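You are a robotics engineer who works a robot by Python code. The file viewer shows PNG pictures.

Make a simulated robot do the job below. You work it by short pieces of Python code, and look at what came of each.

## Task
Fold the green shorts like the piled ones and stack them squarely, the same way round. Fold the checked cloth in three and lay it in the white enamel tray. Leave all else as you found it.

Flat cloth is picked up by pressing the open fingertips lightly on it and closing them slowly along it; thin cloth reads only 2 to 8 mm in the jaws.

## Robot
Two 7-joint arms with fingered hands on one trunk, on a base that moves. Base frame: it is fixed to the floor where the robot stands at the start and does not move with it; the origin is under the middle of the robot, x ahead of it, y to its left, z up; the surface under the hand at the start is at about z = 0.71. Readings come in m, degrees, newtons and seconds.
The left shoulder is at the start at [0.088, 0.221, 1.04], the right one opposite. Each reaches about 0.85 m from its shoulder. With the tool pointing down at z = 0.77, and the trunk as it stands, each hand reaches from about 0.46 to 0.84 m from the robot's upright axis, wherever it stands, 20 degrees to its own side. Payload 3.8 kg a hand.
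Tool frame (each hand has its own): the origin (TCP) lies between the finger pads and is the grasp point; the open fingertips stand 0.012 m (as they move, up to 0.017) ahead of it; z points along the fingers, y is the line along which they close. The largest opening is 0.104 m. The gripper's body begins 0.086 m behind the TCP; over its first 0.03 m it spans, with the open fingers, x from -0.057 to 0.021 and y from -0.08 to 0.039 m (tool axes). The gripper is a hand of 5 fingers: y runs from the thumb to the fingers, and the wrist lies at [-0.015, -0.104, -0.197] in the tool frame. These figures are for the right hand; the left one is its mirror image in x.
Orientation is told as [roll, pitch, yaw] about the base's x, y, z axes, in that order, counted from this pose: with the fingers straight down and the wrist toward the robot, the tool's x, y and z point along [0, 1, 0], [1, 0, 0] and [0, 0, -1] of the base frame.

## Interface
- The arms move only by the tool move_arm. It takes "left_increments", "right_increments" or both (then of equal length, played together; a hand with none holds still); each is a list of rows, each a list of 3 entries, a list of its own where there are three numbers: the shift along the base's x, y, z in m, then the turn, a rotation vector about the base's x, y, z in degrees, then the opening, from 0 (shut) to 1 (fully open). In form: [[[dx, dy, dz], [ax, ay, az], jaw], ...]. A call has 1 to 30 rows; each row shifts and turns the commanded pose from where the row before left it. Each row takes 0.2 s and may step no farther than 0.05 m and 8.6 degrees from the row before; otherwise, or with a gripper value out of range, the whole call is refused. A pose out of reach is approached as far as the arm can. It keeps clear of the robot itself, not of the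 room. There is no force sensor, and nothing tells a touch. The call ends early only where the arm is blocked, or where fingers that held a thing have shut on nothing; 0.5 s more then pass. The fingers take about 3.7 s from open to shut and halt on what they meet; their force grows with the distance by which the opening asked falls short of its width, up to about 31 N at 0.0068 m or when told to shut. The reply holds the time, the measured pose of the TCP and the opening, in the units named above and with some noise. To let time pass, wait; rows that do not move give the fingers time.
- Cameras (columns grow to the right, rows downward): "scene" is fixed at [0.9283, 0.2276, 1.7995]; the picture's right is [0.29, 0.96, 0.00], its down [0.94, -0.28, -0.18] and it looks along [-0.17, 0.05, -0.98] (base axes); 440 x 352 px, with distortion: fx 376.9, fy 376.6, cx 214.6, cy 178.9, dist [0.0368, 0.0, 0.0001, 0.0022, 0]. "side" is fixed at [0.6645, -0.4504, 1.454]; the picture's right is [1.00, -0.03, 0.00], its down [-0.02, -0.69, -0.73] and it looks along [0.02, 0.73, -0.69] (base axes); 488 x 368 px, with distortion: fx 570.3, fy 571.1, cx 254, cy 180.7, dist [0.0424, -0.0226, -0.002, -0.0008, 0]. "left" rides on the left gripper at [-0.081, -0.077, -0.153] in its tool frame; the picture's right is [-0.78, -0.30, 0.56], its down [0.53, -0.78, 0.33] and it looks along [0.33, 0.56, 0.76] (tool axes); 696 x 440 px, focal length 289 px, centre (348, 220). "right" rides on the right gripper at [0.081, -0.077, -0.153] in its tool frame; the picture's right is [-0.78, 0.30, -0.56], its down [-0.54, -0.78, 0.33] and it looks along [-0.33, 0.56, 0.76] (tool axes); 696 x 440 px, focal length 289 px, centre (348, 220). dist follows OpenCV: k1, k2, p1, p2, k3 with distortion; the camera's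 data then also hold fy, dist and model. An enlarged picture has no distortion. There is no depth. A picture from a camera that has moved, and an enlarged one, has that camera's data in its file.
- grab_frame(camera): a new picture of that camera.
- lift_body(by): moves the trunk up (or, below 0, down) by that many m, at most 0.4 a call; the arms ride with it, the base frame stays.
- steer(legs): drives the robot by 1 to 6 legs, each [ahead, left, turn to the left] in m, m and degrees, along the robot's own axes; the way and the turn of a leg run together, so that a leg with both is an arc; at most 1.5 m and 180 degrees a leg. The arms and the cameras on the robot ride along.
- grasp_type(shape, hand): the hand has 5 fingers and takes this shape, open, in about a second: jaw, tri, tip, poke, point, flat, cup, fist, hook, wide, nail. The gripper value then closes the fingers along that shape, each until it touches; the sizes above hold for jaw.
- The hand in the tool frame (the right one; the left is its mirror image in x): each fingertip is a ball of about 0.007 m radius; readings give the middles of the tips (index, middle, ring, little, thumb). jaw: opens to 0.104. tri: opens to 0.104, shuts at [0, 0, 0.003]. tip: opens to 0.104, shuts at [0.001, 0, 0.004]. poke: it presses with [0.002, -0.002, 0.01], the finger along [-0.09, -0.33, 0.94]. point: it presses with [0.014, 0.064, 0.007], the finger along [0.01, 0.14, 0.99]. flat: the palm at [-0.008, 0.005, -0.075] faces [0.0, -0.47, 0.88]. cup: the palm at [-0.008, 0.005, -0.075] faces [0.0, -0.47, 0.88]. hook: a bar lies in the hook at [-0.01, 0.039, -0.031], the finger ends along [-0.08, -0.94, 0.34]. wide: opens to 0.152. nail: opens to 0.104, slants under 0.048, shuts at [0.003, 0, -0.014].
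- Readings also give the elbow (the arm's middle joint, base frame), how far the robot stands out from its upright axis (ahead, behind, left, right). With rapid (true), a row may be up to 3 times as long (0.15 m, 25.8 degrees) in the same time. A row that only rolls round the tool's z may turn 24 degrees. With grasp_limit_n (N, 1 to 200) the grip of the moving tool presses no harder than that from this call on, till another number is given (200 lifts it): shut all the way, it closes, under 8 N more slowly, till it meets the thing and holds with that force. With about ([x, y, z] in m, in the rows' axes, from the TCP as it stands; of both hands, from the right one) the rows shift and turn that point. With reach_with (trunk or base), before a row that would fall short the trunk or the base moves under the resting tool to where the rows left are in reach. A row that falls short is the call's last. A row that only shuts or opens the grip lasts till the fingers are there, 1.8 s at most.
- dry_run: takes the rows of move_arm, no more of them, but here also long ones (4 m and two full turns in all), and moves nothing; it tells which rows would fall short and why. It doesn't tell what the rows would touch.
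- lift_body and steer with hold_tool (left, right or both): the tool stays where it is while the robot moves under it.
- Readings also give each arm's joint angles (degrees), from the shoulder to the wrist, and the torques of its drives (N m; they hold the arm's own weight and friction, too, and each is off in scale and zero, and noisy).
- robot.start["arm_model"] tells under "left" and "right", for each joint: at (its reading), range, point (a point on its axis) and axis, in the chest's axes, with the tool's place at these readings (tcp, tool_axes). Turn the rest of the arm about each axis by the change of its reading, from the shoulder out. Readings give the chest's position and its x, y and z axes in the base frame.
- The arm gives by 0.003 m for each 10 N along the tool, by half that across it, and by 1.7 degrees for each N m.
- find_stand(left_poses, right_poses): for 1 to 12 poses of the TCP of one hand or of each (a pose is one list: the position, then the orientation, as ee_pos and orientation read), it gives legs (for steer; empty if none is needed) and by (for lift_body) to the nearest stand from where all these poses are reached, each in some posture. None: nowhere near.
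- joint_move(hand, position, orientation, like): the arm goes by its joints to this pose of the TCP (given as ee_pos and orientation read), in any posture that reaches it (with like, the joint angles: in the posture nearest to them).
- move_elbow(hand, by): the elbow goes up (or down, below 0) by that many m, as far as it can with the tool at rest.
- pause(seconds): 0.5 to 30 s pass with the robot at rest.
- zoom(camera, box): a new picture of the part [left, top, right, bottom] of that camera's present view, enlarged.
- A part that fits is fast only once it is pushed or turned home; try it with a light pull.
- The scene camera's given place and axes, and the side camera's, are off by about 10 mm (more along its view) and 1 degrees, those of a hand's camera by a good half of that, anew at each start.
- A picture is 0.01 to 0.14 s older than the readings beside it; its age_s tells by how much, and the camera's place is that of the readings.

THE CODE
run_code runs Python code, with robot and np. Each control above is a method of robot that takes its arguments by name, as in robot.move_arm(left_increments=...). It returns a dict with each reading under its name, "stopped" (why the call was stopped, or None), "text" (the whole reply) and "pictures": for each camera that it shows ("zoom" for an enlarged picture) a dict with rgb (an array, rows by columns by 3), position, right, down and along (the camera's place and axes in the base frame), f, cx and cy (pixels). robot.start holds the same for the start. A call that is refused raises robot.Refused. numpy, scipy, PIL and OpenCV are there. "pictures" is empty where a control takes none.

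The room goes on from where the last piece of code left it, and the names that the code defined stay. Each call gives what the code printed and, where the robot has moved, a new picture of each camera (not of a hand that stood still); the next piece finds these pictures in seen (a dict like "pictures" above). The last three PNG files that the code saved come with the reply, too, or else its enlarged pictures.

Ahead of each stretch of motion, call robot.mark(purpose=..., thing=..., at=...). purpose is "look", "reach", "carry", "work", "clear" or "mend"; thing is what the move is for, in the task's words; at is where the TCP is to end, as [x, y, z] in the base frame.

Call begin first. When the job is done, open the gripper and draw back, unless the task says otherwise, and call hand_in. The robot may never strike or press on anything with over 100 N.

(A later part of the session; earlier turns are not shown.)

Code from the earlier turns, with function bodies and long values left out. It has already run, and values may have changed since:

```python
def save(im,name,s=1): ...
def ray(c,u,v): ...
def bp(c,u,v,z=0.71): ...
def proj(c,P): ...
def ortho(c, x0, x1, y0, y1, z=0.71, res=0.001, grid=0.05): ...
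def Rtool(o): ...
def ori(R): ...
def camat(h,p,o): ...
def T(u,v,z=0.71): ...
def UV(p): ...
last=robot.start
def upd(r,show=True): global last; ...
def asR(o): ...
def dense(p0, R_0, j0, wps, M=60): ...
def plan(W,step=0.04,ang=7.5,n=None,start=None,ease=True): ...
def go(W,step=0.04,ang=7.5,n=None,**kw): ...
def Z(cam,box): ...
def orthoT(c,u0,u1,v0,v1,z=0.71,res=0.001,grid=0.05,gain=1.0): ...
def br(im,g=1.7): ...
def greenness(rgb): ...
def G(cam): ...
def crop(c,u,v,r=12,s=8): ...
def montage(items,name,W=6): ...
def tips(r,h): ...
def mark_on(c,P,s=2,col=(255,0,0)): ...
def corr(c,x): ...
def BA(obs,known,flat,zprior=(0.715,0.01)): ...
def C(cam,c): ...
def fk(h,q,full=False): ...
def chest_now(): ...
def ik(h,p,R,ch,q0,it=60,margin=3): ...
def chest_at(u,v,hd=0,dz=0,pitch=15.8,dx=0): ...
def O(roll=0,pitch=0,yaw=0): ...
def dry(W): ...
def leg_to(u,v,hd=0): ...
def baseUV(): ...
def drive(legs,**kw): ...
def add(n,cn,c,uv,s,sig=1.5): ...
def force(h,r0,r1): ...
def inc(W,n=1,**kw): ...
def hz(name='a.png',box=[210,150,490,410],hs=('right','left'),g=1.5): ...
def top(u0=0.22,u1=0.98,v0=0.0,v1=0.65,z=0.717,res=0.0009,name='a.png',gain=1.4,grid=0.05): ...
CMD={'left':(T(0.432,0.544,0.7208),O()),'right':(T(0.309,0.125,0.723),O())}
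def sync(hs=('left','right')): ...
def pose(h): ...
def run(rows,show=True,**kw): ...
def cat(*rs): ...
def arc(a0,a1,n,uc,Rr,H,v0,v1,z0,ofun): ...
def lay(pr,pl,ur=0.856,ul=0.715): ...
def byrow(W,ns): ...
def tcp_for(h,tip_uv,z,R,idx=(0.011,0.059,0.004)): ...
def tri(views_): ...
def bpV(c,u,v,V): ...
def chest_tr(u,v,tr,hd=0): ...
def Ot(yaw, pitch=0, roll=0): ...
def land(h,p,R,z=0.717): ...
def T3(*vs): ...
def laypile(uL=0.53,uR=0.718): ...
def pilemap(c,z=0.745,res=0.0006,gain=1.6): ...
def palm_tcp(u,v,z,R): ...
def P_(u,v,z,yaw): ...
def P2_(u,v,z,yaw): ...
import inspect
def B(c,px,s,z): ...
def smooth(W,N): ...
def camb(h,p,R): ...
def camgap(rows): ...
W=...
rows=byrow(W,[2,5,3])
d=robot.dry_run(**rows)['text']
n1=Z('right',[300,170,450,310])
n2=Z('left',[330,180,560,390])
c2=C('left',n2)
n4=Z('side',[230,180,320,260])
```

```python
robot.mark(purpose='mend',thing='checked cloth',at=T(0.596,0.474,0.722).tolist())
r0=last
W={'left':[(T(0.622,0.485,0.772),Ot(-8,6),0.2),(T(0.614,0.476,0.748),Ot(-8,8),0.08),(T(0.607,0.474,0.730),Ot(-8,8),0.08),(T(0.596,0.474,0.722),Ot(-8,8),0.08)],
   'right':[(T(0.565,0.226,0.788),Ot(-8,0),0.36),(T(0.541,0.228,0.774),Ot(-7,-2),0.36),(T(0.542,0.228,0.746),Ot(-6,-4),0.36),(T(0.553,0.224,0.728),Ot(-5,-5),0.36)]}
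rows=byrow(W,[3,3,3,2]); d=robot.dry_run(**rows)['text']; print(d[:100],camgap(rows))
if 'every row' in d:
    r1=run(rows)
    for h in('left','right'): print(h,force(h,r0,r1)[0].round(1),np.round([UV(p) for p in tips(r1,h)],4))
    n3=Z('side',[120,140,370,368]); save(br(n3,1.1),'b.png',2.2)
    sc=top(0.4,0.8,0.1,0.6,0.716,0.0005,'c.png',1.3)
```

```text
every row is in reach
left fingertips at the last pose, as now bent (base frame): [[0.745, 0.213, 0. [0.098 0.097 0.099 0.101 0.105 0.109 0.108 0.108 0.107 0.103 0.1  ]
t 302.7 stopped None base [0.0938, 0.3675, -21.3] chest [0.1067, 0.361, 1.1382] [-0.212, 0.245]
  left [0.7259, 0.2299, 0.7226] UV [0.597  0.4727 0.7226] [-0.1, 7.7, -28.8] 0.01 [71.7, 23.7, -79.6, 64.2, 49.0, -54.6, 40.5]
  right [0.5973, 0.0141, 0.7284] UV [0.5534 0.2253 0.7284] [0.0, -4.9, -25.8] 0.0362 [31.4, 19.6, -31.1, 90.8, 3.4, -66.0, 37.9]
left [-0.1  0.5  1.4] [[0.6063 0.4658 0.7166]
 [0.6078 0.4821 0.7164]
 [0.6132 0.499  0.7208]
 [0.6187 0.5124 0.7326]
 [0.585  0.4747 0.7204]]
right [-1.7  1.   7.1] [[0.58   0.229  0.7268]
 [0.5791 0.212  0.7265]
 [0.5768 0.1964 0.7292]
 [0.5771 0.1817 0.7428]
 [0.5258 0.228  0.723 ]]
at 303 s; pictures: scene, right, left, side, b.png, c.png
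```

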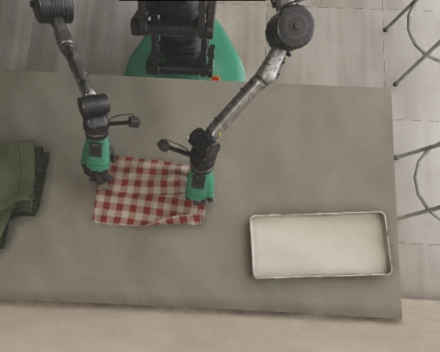

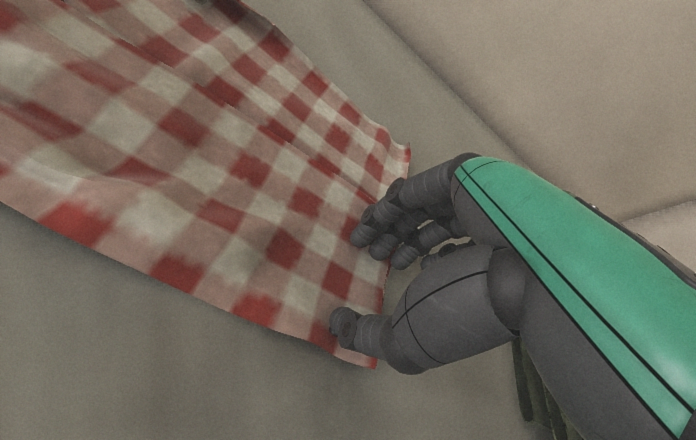

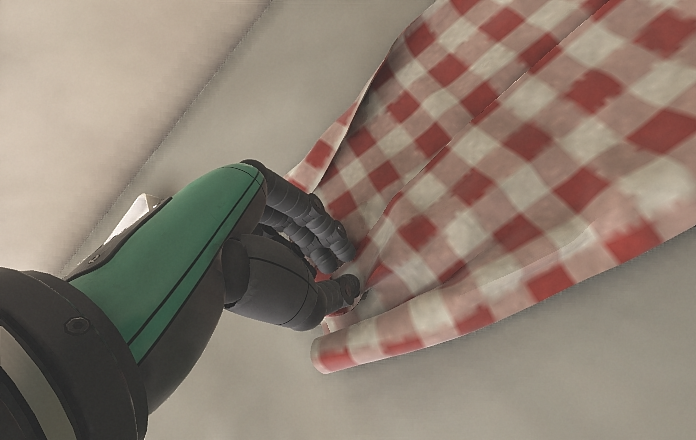

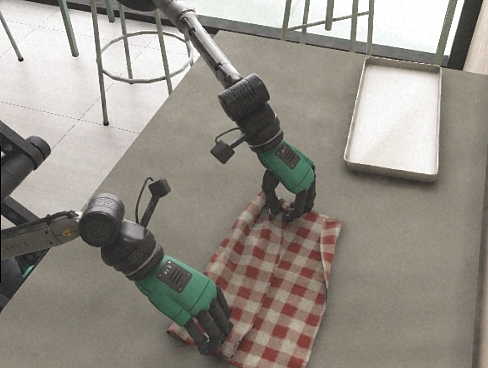

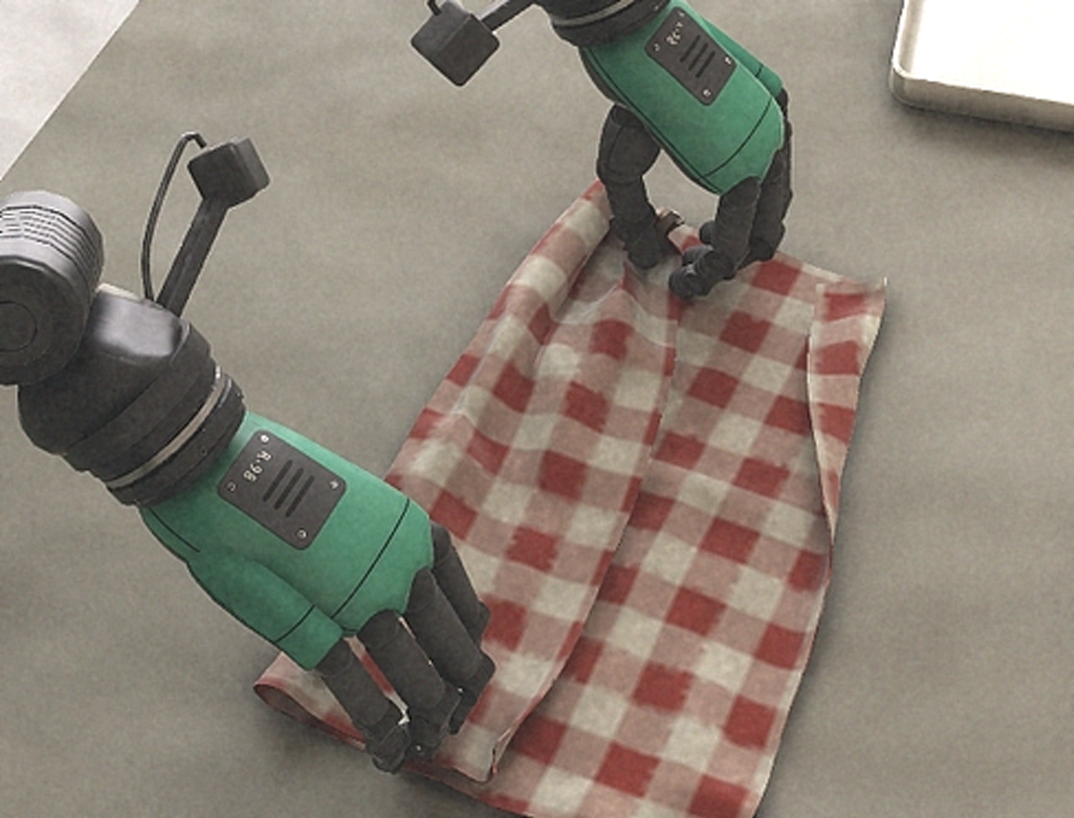

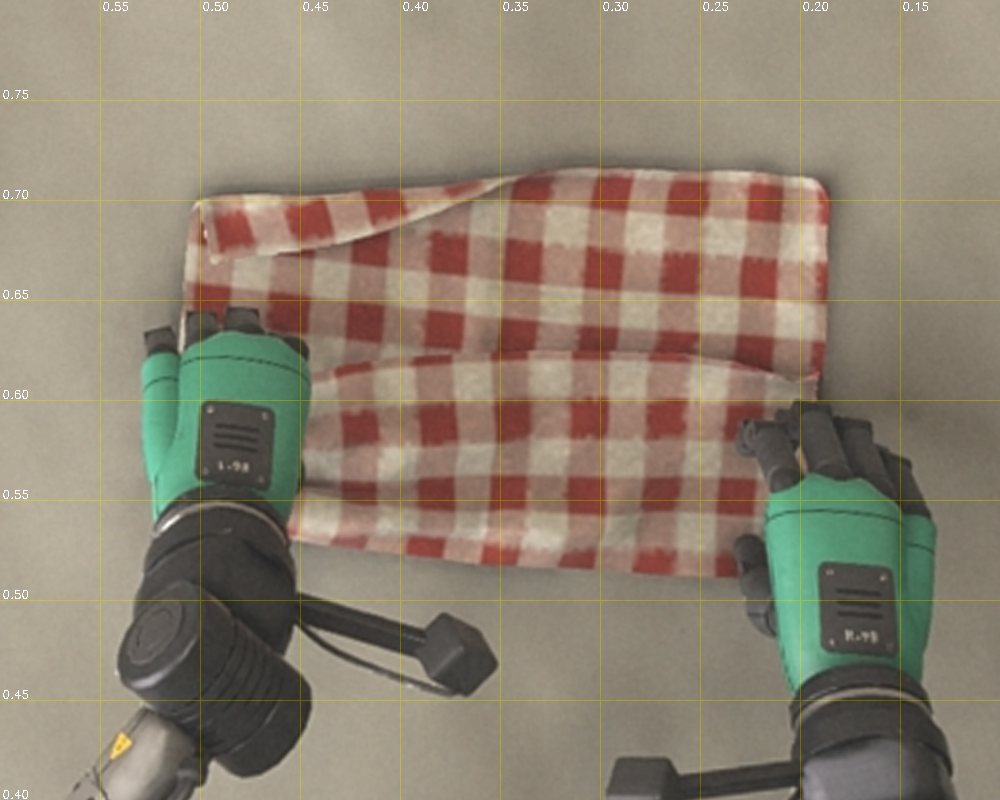

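```python
robot.mark(purpose='work',thing='checked cloth',at=T(0.574,0.477,0.720).tolist())
W={'left':[(T(0.596,0.474,0.7195),Ot(-8,8),0.08),(T(0.574,0.477,0.720),Ot(-8,4),0.6)]}
r2=run(byrow(W,[1,10]))
print(force('left',r0,r2)[0].round(1),np.round([UV(p) for p in tips(r2,'left')],4))
n3=Z('side',[200,160,340,280]); save(br(n3,1.1),'b.png',2)
```

```text
t 305.4 stopped None base [0.0939, 0.3675, -21.3] chest [0.1069, 0.361, 1.1383] [-0.212, 0.245]
  left [0.7064, 0.2403, 0.7216] UV [0.575  0.4755 0.7216] [0.1, 3.7, -28.8] 0.0665 [69.0, 29.8, -80.2, 75.8, 41.0, -54.0, 48.9]
  right [0.5973, 0.014, 0.7281] UV [0.5534 0.2252 0.7281] [0.1, -5.0, -25.8] 0.038 [31.4, 19.6, -31.1, 90.8, 3.3, -65.9, 37.9]
[-1.4  0.9  5.9] [[0.6168 0.4643 0.7149]
 [0.6179 0.4809 0.7166]
 [0.6169 0.498  0.719 ]
 [0.6225 0.5123 0.7311]
 [0.5372 0.4812 0.7208]]
at 306 s; pictures: scene, left, side, b.png
```

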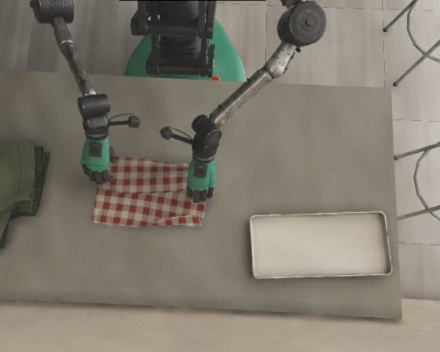

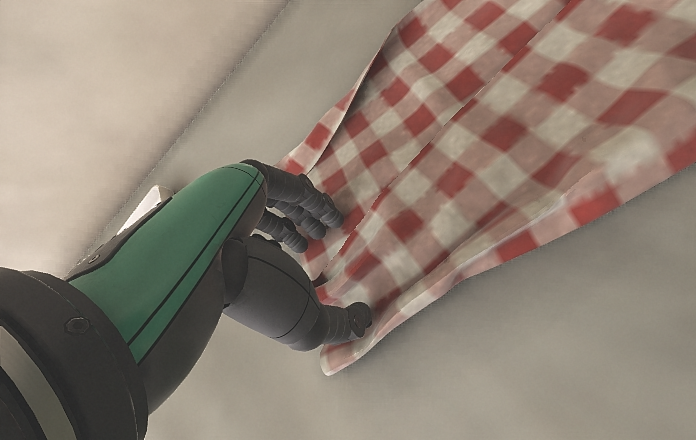

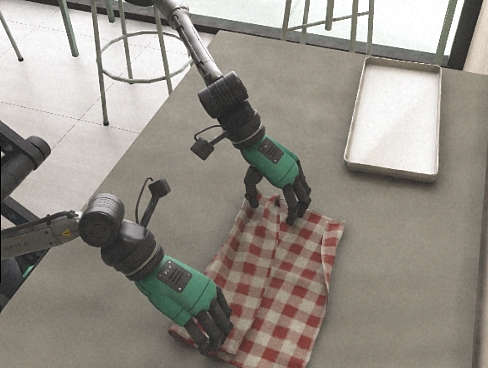

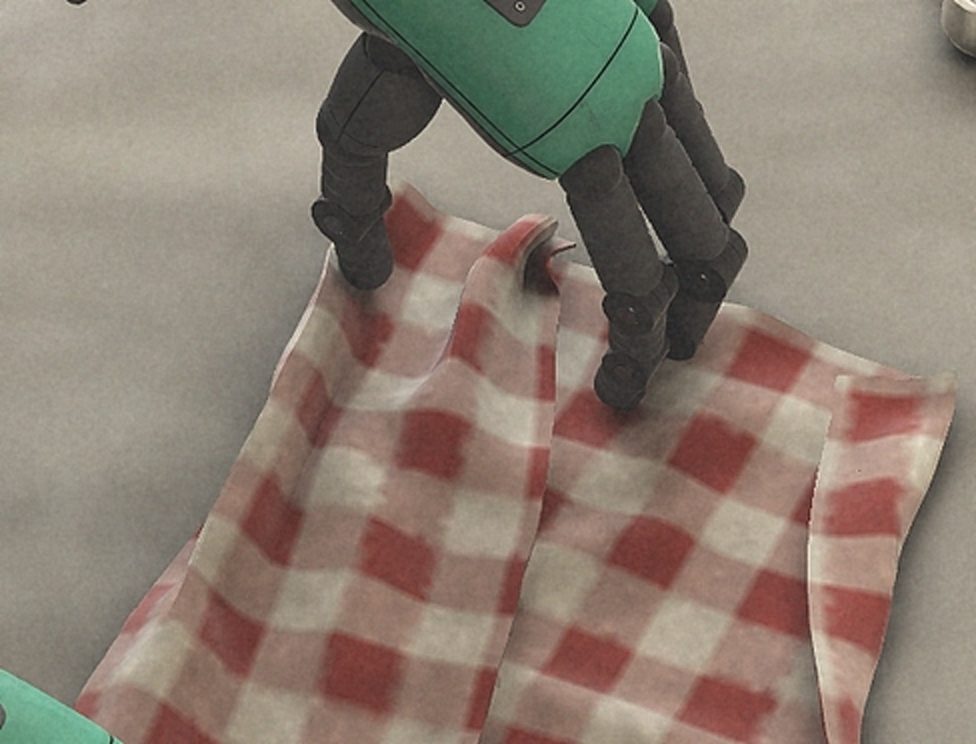

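```python
robot.mark(purpose='reach',thing='checked cloth',at=T(0.645,0.47,0.775).tolist())
W={'left':[(T(0.575,0.477,0.745),Ot(-8,2),0.58),(T(0.578,0.47,0.778),Ot(-5,-6),0.42)],
   'right':[(T(0.553,0.224,0.75),Ot(-5,-5),0.36),(T(0.575,0.215,0.778),Ot(-2,-5),0.34)]}
run(byrow(W,[2,3]),show=False)
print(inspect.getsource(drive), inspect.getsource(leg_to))
b=baseUV(); print(b)
drive([leg_to(0.025,b[1],-0.5)]); sync()
n3=Z('side',[140,160,370,368]); save(br(n3,1.1),'b.png',2.2)
sc=top(0.45,0.8,0.1,0.6,0.716,0.0005,'c.png',1.3)
```

```text
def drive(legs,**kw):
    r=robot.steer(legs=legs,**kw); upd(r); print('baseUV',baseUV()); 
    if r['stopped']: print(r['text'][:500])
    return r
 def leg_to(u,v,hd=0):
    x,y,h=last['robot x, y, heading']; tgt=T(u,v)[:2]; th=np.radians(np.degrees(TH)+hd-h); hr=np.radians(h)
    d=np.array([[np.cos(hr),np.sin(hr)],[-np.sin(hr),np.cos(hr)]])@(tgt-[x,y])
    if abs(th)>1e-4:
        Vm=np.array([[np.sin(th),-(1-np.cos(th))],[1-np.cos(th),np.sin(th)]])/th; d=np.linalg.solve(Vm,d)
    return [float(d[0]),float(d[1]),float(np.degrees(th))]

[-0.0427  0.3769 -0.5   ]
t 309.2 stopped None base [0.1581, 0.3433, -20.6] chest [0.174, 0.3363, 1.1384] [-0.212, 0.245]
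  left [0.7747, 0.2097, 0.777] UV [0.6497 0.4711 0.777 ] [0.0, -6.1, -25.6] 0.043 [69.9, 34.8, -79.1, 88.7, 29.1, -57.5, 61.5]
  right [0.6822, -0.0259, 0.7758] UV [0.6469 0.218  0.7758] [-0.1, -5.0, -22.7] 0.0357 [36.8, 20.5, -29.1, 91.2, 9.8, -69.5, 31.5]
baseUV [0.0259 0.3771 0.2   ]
at 309 s; pictures: scene, right, left, side, b.png, c.png
```

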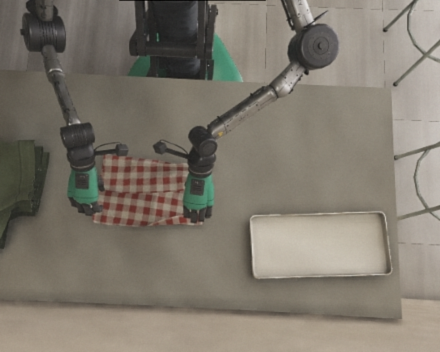

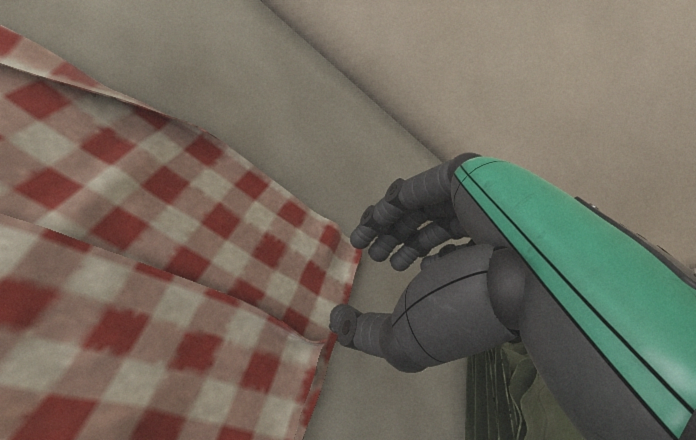

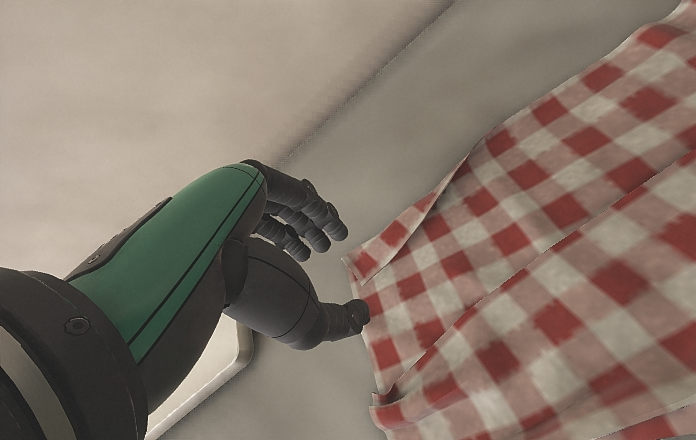

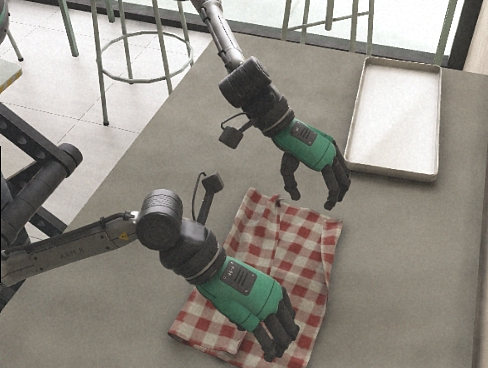

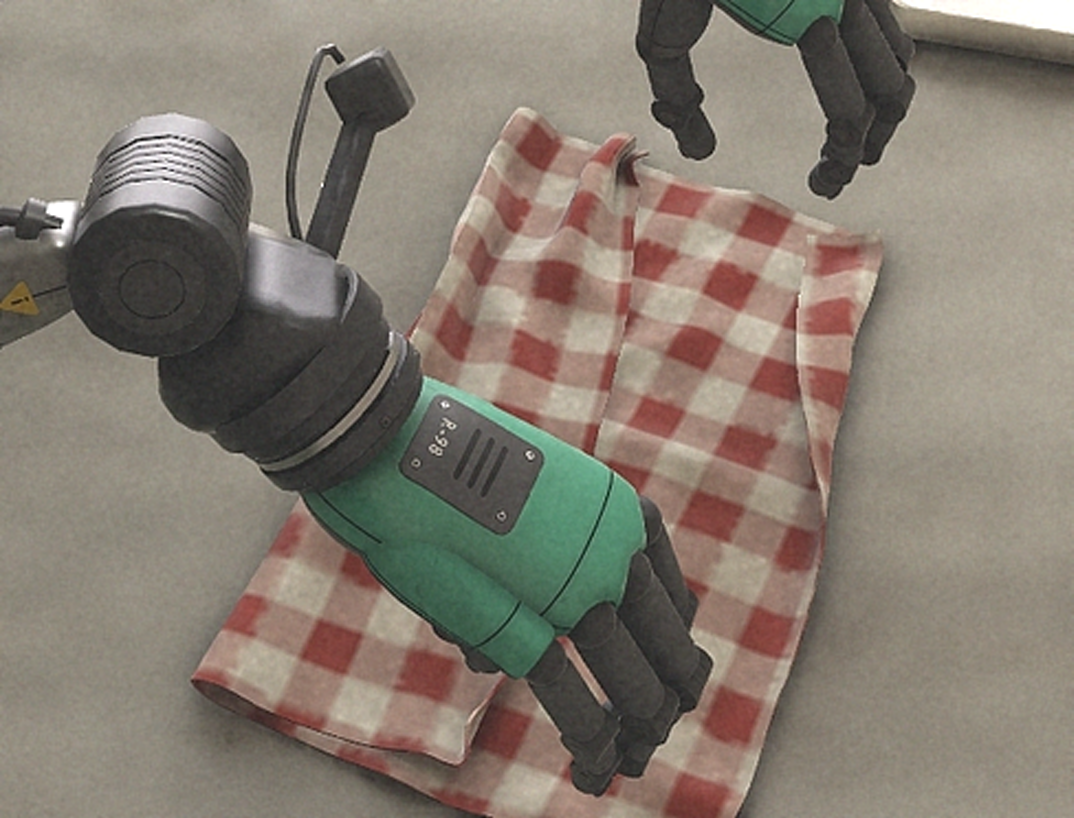

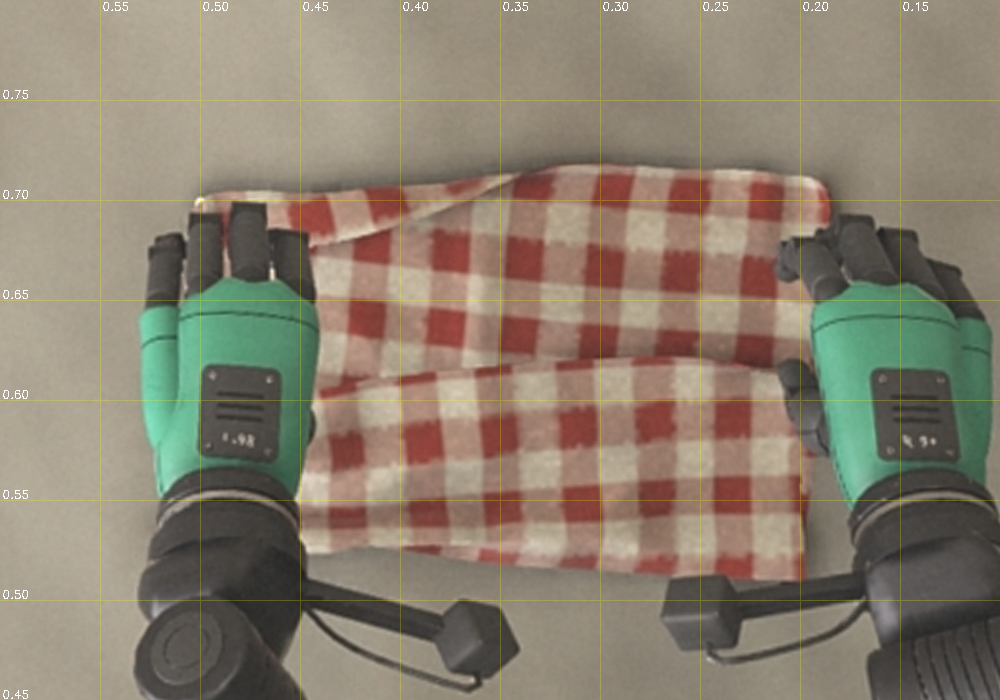

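```python
n2=Z('left',[320,110,520,320]); save(br(n2,1.2),'a.png',1.7)
n4=Z('side',[290,200,380,310]); save(br(n4,1.2),'b.png',2.2)
n1=Z('right',[0,10,240,170]); save(br(n1,1.4),'c.png',1.6)
```

```text
at 309 s; pictures: a.png, b.png, c.png
```

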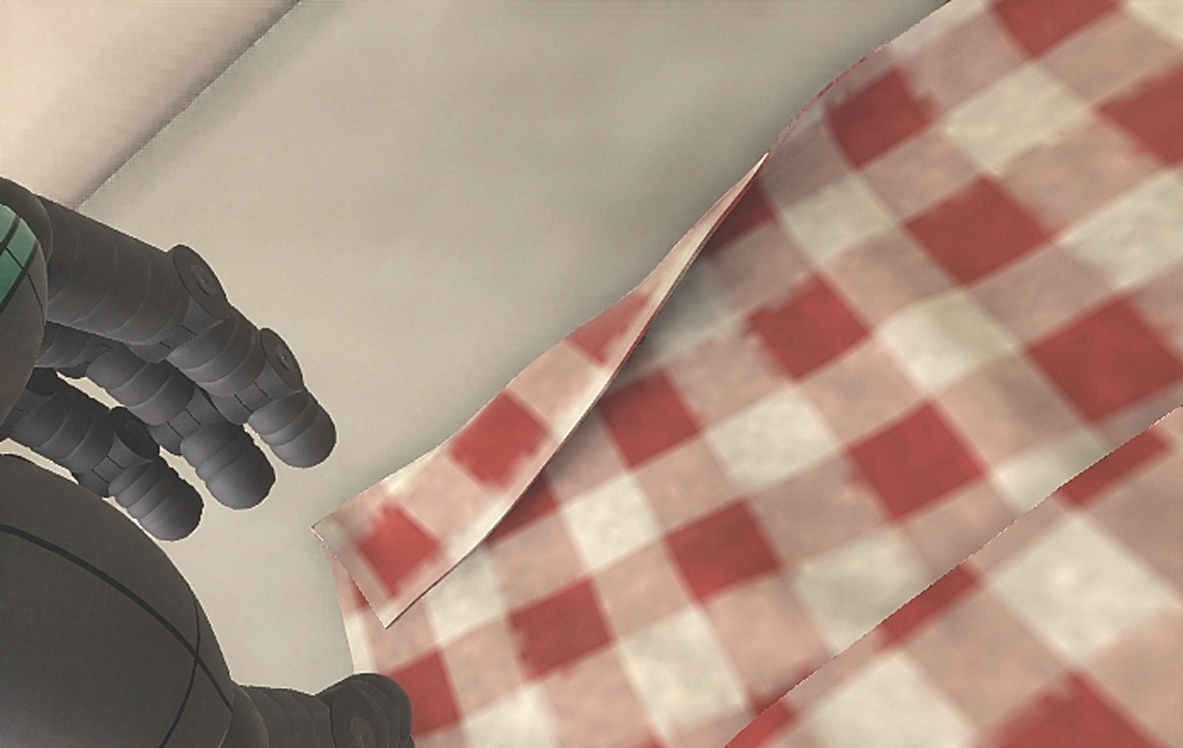

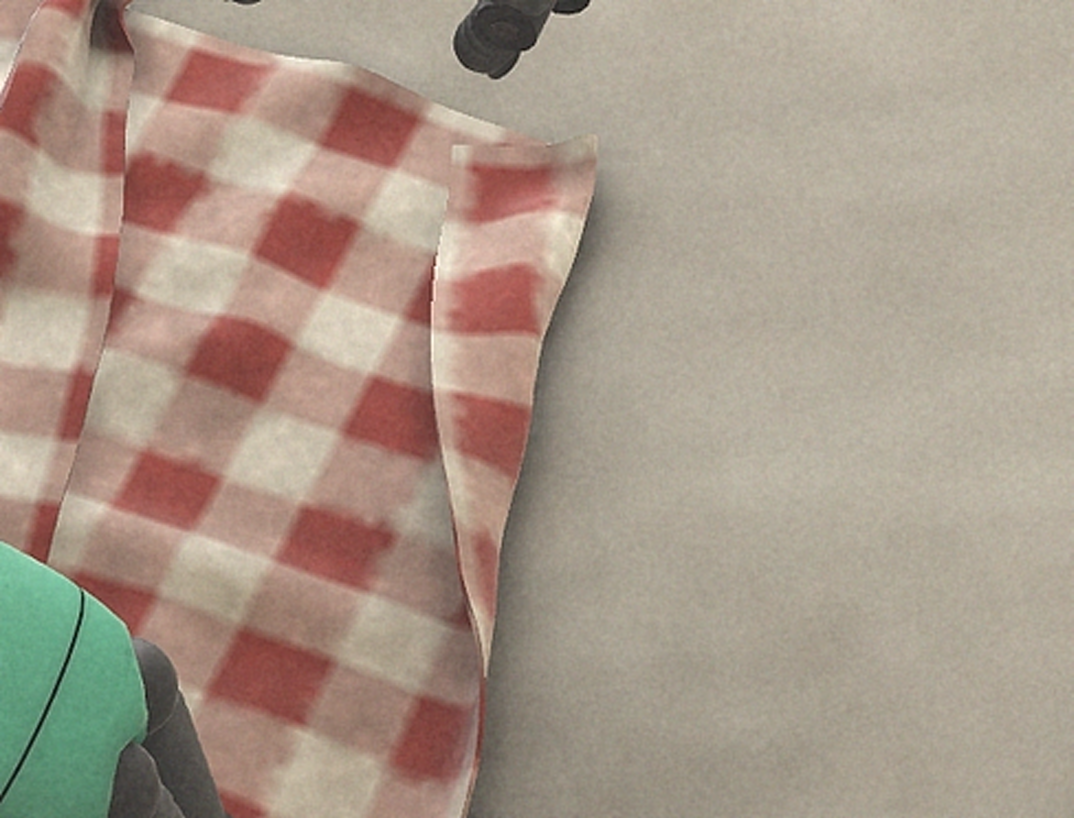

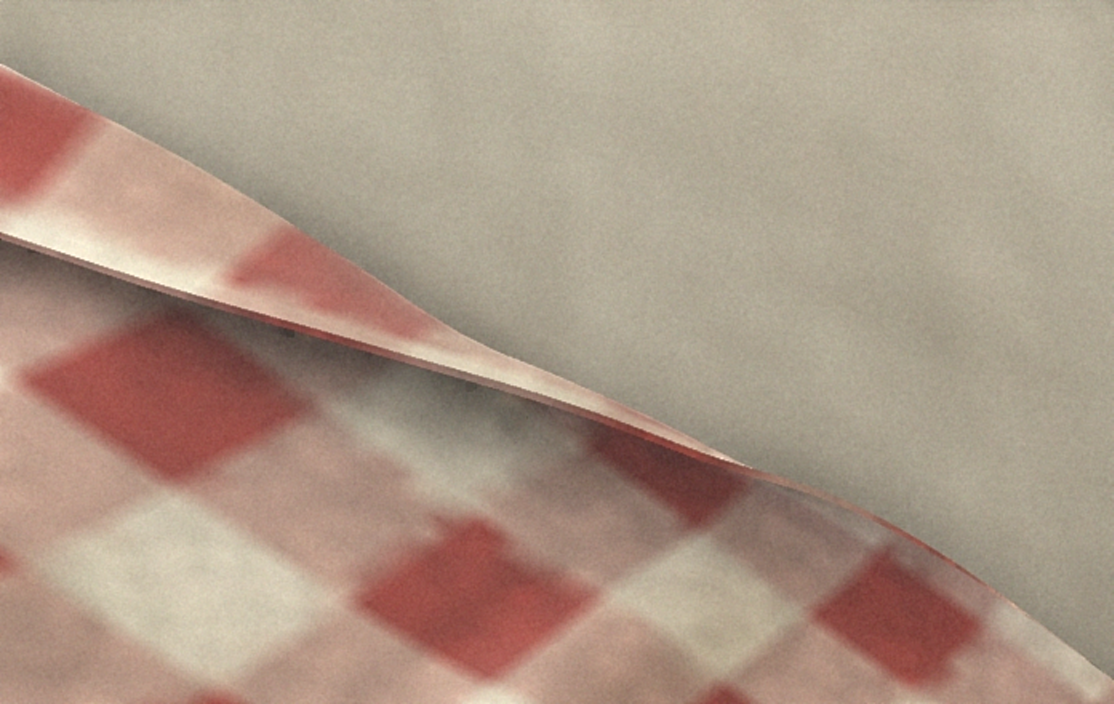

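```python
c2=C('left',n2); c4=C('side',n4)
for nm,a,b in [('M',(387,628),(452,146)),('fold',(312,527),(597,136)),('r1end',(452,572),(444,215)),('r2a',(508,513),(434,272)),('r2b',(560,448),(432,330)),('r3a',(615,375),(436,400)),('r3b',(660,310),(446,480))]:
    p,e=T3((c2,a,1.7),(c4,b,2.2)); print(nm,p.round(4),np.round(e,1).tolist())
cr=C('right',seen['right'])
n1=Z('right',[270,180,400,350]); save(br(n1,1.4),'a.png',1.5); c1=C('right',n1)
print(UV(CMD['left'][0]),UV(CMD['right'][0]))
```

```text
M [0.669  0.4899 0.7173] [[-3.4, -0.5], [-1.8, 2.2]]
fold [0.701  0.4956 0.7258] [[-3.6, -0.3], [-1.9, 2.7]]
r1end [0.6722 0.4691 0.7166] [[-3.8, -0.7], [-2.2, 2.3]]
r2a [0.6747 0.4491 0.7198] [[-3.6, -0.7], [-2.2, 2.1]]
r2b [0.6789 0.4302 0.7229] [[-3.2, -0.7], [-2.0, 1.8]]
r3a [0.6849 0.4104 0.7246] [[-2.3, -0.5], [-1.5, 1.2]]
r3b [0.6928 0.3931 0.7222] [[1.2, 0.3], [0.7, -0.5]]
[0.6497 0.4711 0.777 ] [0.6469 0.218  0.7758]
at 309 s; pictures: a.png
```

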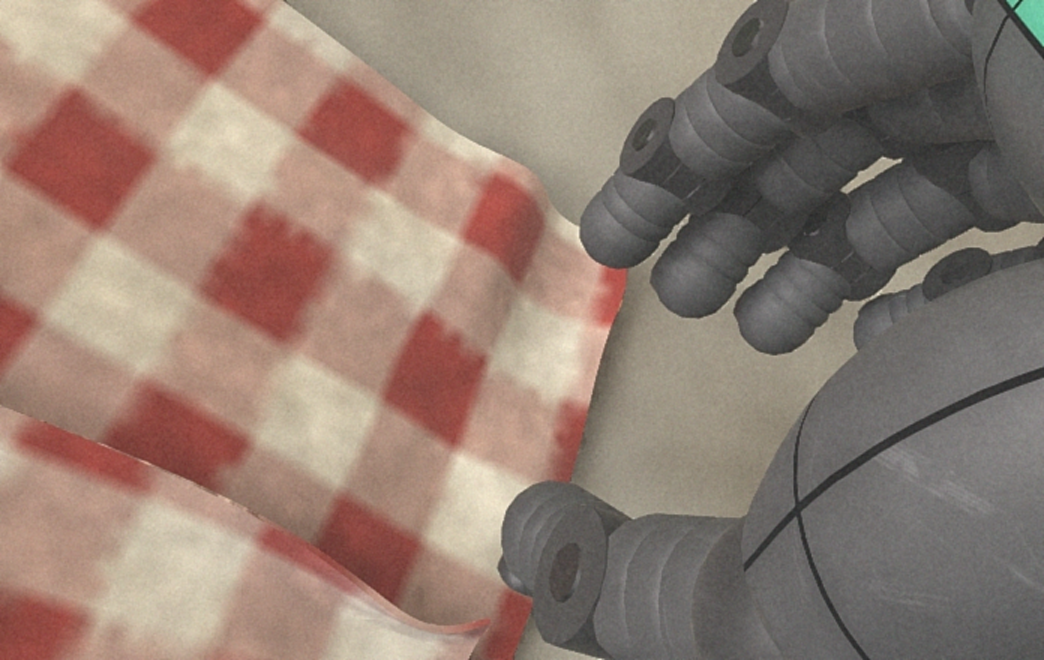

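```python
print('far edge',[B(c1,p,1.5,0.714) for p in[(290,0),(440,125),(580,225)]],'side',[B(c1,p,1.5,0.714) for p in[(620,300),(575,480)]])
pa=np.array([0.693,0.208])
robot.mark(purpose='reach',thing='checked cloth',at=T(*pa,0.7205).tolist())
r0=last
W={'left':[(T(0.666,0.474,0.742),Ot(-3,-3),0.08),(T(0.666,0.474,0.720),Ot(-3,-3),0.08)],
   'right':[(T(*pa,0.742),Ot(-2,-4),0.33),(T(*pa,0.7205),Ot(-2,-4),0.33)]}
rows=byrow(W,[6,3]); d=robot.dry_run(**rows)['text']; print(d[:100],camgap(rows))
if 'every row' in d:
    r1=run(rows)
    for h in('left','right'): print(h,force(h,r0,r1)[0].round(1),np.round([UV(p) for p in tips(r1,h)],4))
    n2=Z('left',[280,170,500,380]); save(br(n2,1.2),'b.png',1.4)
    n1=Z('right',[240,170,440,390]); save(br(n1,1.4),'a.png',1.3)
```

```text
far edge [array([0.726 , 0.2789, 0.714 ]), array([0.7185, 0.2375, 0.714 ]), array([0.715 , 0.1966, 0.714 ])] side [array([0.7024, 0.1813, 0.714 ]), array([0.6575, 0.1823, 0.714 ])]
every row is in reach
left fingertips at the last pose, as now bent (base frame): [[0.814, 0.19, 0.7 [0.087 0.089 0.092 0.094 0.096 0.099 0.099 0.099 0.099]
t 312.2 stopped None base [0.1578, 0.3434, -20.6] chest [0.1722, 0.3372, 1.1385] [-0.212, 0.245]
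  left [0.7905, 0.2069, 0.7204] UV [0.6655 0.4741 0.7204] [0.0, -3.2, -23.9] 0.0103 [66.9, 28.1, -79.4, 74.7, 29.5, -51.9, 59.2]
  right [0.7212, -0.0512, 0.7269] UV [0.6924 0.2082 0.7269] [-0.1, -4.1, -22.7] 0.0345 [43.3, 15.6, -29.9, 70.8, 10.5, -57.9, 27.6]
left [ 0.4  0.2 -0.2] [[0.6764 0.4674 0.7169]
 [0.6771 0.4848 0.717 ]
 [0.679  0.5017 0.7199]
 [0.6809 0.5165 0.7331]
 [0.6539 0.4738 0.7165]]
right [-1.8 -0.7  7. ] [[0.7168 0.2133 0.7245]
 [0.7158 0.1962 0.7253]
 [0.7161 0.1806 0.7276]
 [0.717  0.1654 0.7405]
 [0.6676 0.209  0.7219]]
at 312 s; pictures: scene, right, left, side, b.png, a.png
```

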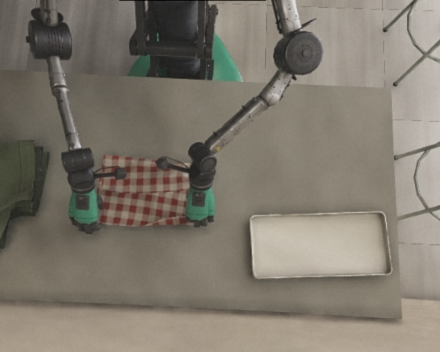

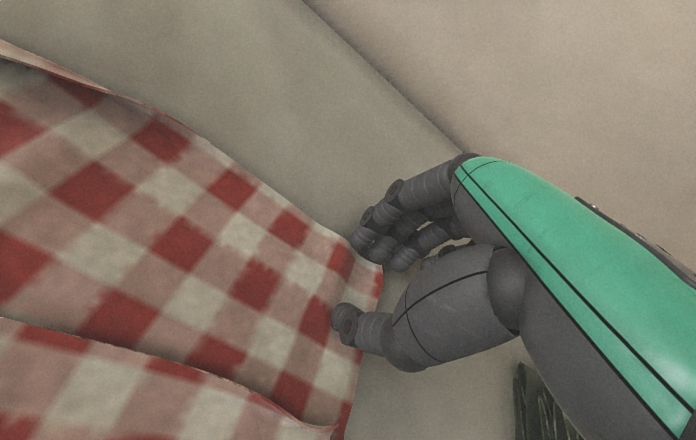

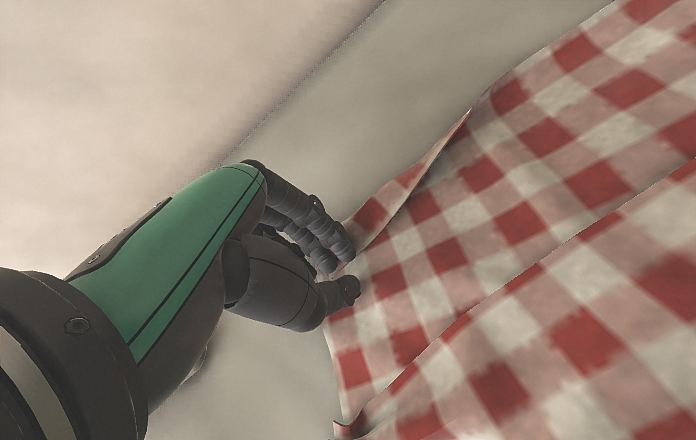

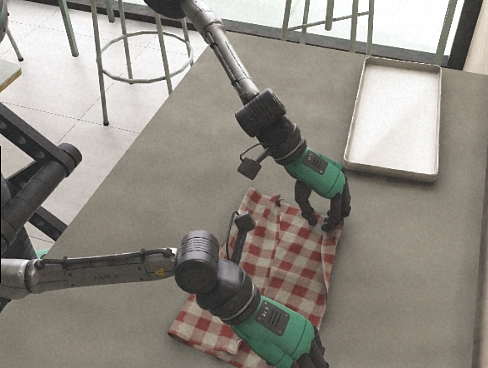

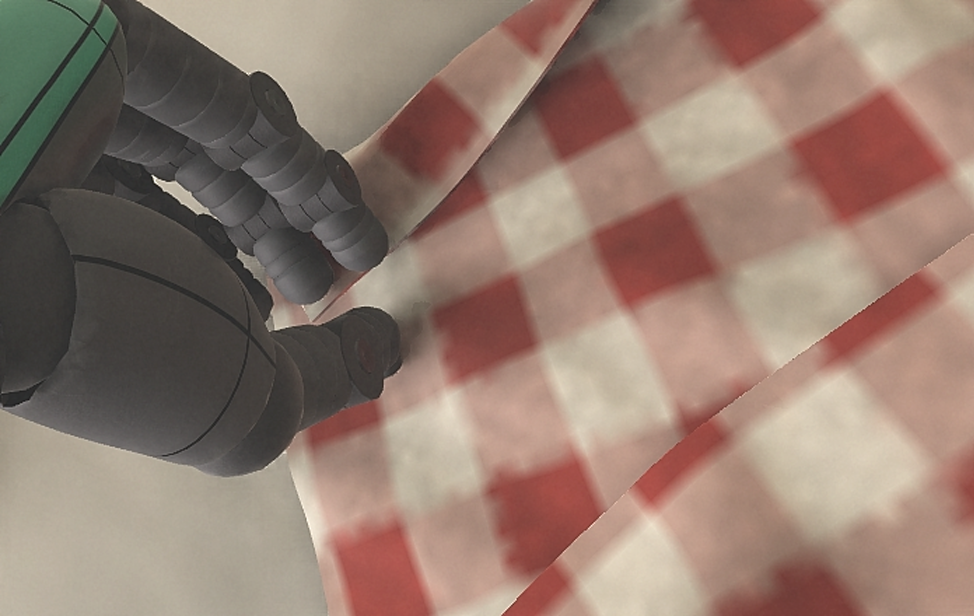

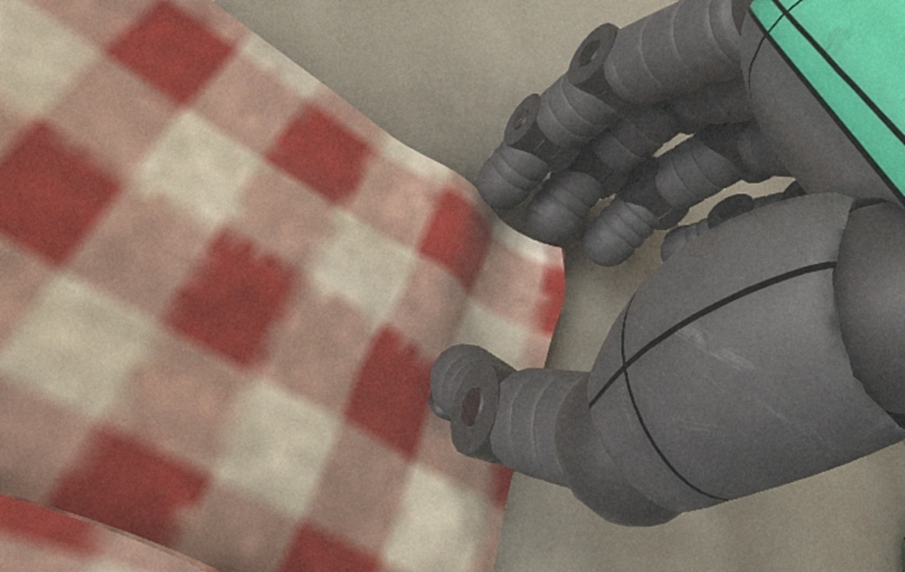

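```python
robot.mark(purpose='work',thing='checked cloth',at=T(0.704,0.472,0.7175).tolist())
W={'left':[(T(0.667,0.474,0.7165),Ot(-3,-4),0.08),(T(0.695,0.4725,0.717),Ot(-3,-2.5),0.62),(T(0.704,0.472,0.717),Ot(-3,-2),0.79)],
   'right':[(T(*pa,0.7205),Ot(-2,-4),0.33),(T(pa[0]-0.010,pa[1],0.720),Ot(-2,-6),0.0),(T(pa[0]-0.010,pa[1],0.726),Ot(-2,-6),0.0)]}
rows=byrow(W,[1,10,3]); d=robot.dry_run(**rows)['text']; print(d[:100])
if 'every row' in d:
    r2=run(rows)
    for h in('left','right'): print(h,force(h,r0,r2)[0].round(1),np.round([UV(p) for p in tips(r2,h)],4))
    n2=Z('left',[260,130,520,380]); save(br(n2,1.2),'b.png',1.4)
    n1=Z('right',[240,170,440,390]); save(br(n1,1.4),'a.png',1.3)
    n3=Z('side',[250,170,390,310]); save(br(n3,1.1),'c.png',2)
```

```text
every row is in reach
left fingertips at the last pose, as now bent (base frame): [[0.833, 0.182, 0.
t 316.3 stopped None base [0.1578, 0.3434, -20.6] chest [0.1724, 0.3367, 1.1385] [-0.212, 0.245]
  left [0.8248, 0.1911, 0.7195] UV [0.7032 0.4715 0.7195] [-0.2, -1.9, -23.9] 0.0823 [69.4, 20.9, -78.1, 60.2, 35.8, -48.0, 50.7]
  right [0.7126, -0.0477, 0.7273] UV [0.6831 0.2085 0.7273] [0.2, -5.7, -22.9] 0.0 [40.2, 16.9, -29.6, 75.2, 9.0, -57.7, 29.4]
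left [-1.4  1.1  3.7] [[0.7505 0.4629 0.7172]
 [0.7522 0.4795 0.7171]
 [0.7529 0.4965 0.7204]
 [0.7536 0.5105 0.7353]
 [0.6532 0.4747 0.7145]]
right [ 0.2 -1.1 -1.1] [[0.6911 0.2143 0.7236]
 [0.6845 0.1973 0.7255]
 [0.6839 0.1813 0.728 ]
 [0.683  0.1649 0.7392]
 [0.6883 0.2069 0.7293]]
at 316 s; pictures: scene, right, left, side, b.png, a.png, c.png
```

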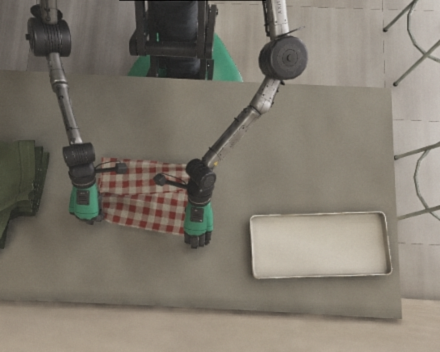

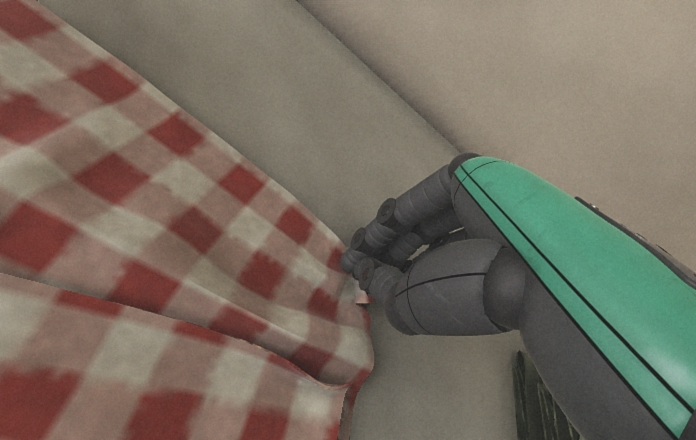

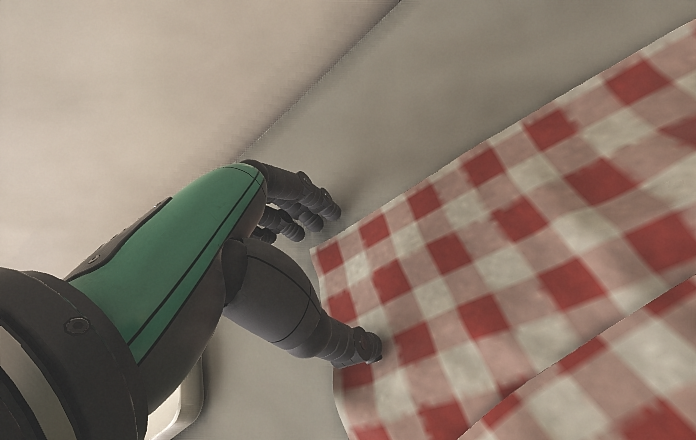

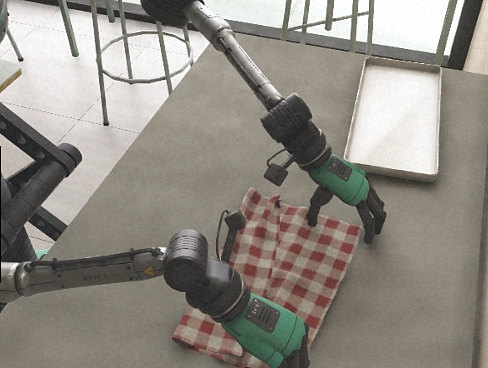

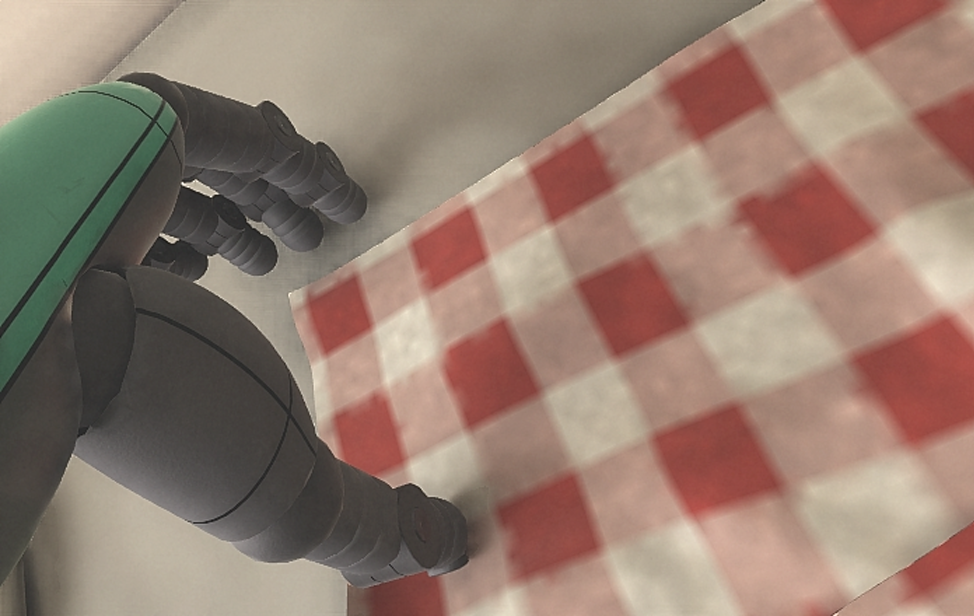

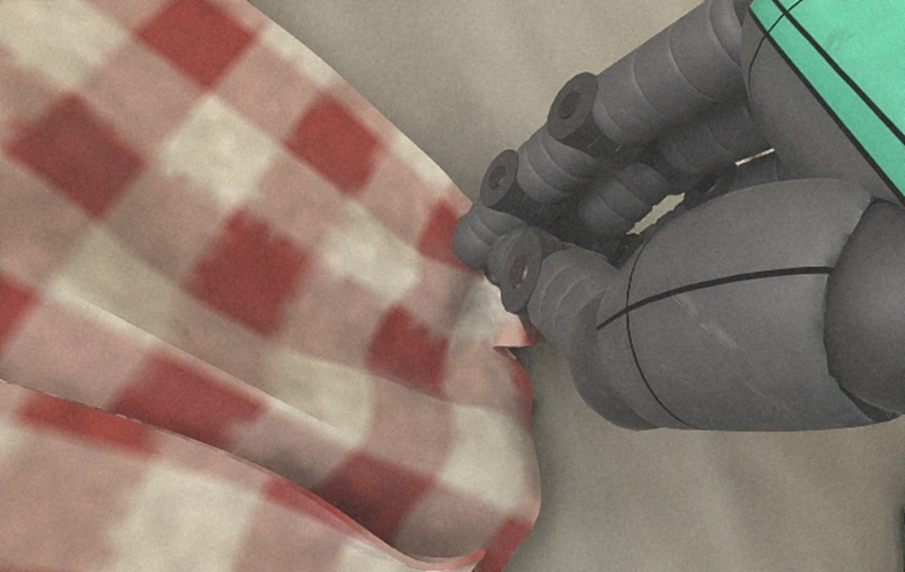

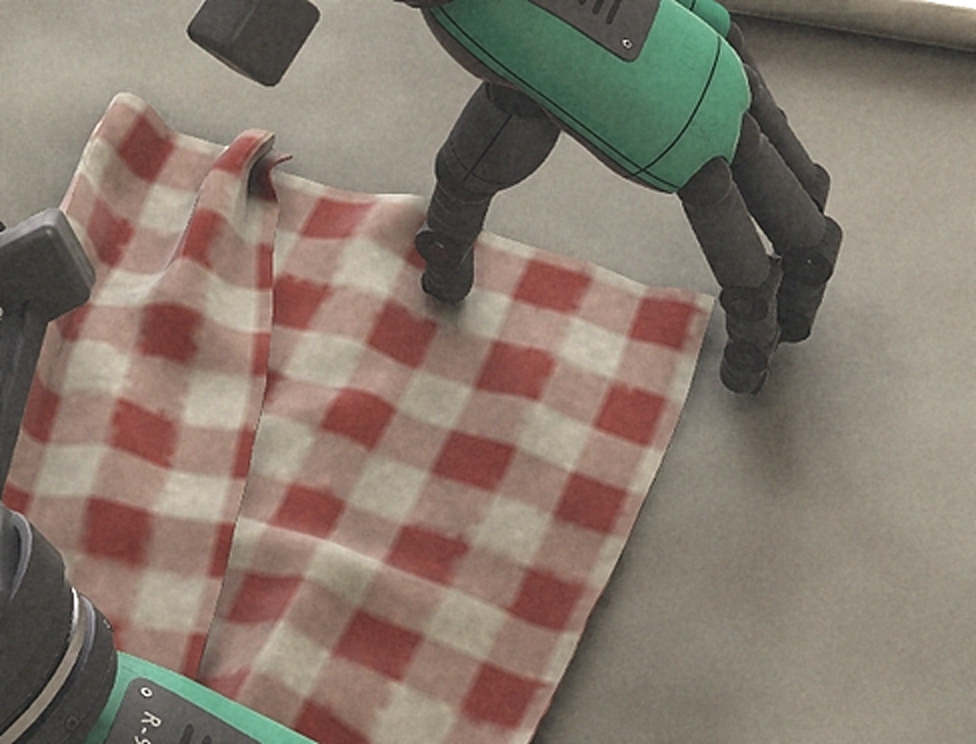

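```python
c2=C('left',n2); print([B(c2,p,1.4,0.7135) for p in[(289,292),(480,180),(760,5),(315,420)]])
Mc=B(c2,(289,292),1.4,0.7135)[:2]
ca=np.radians(-6); eu=np.array([np.cos(ca),np.sin(ca)]); ev=np.array([-np.sin(ca),np.cos(ca)])
pm=Mc-eu*0.018-ev*0.021; print(pm)
robot.mark(purpose='reach',thing='checked cloth',at=T(*pm,0.7145).tolist())
W={'left':[(T(0.707,0.472,0.728),Ot(-4,-3),0.70),(T(*pm,0.729),Ot(-6,-4),0.33),(T(*pm,0.7145),Ot(-6,-4),0.33)]}
rows=byrow(W,[2,6,2]); d=robot.dry_run(**rows)['text']; print(d[:100])
if 'every row' in d:
    r1=run(rows)
    print(force('left',r0,r1)[0].round(1),np.round([UV(p) for p in tips(r1,'left')],4))
    n2=Z('left',[280,170,500,380]); save(br(n2,1.2),'b.png',1.4)
```

```text
[array([0.741 , 0.495 , 0.7135]), array([0.7323, 0.4248, 0.7135]), array([0.7253, 0.3453, 0.7135]), array([0.6984, 0.4988, 0.7135])]
[0.7209 0.476 ]
every row is in reach
left fingertips at the last pose, as now bent (base frame): [[0.883, 0.163, 0.
t 318.8 stopped None base [0.1578, 0.3434, -20.6] chest [0.1724, 0.3367, 1.1383] [-0.212, 0.245]
  left [0.844, 0.1886, 0.7198] UV [0.722  0.476  0.7198] [0.1, -3.9, -26.7] 0.035 [70.8, 19.2, -79.3, 54.7, 38.4, -42.6, 45.9]
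  right [0.7125, -0.0476, 0.7273] UV [0.683  0.2085 0.7273] [0.2, -5.8, -22.9] 0.0 [40.2, 16.9, -29.6, 75.3, 8.9, -57.7, 29.4]
[0.1 1.2 7.7] [[0.7452 0.4669 0.7173]
 [0.7477 0.4848 0.7173]
 [0.75   0.5017 0.7204]
 [0.7517 0.5159 0.7336]
 [0.7007 0.4785 0.716 ]]
at 319 s; pictures: scene, left, side, b.png
```

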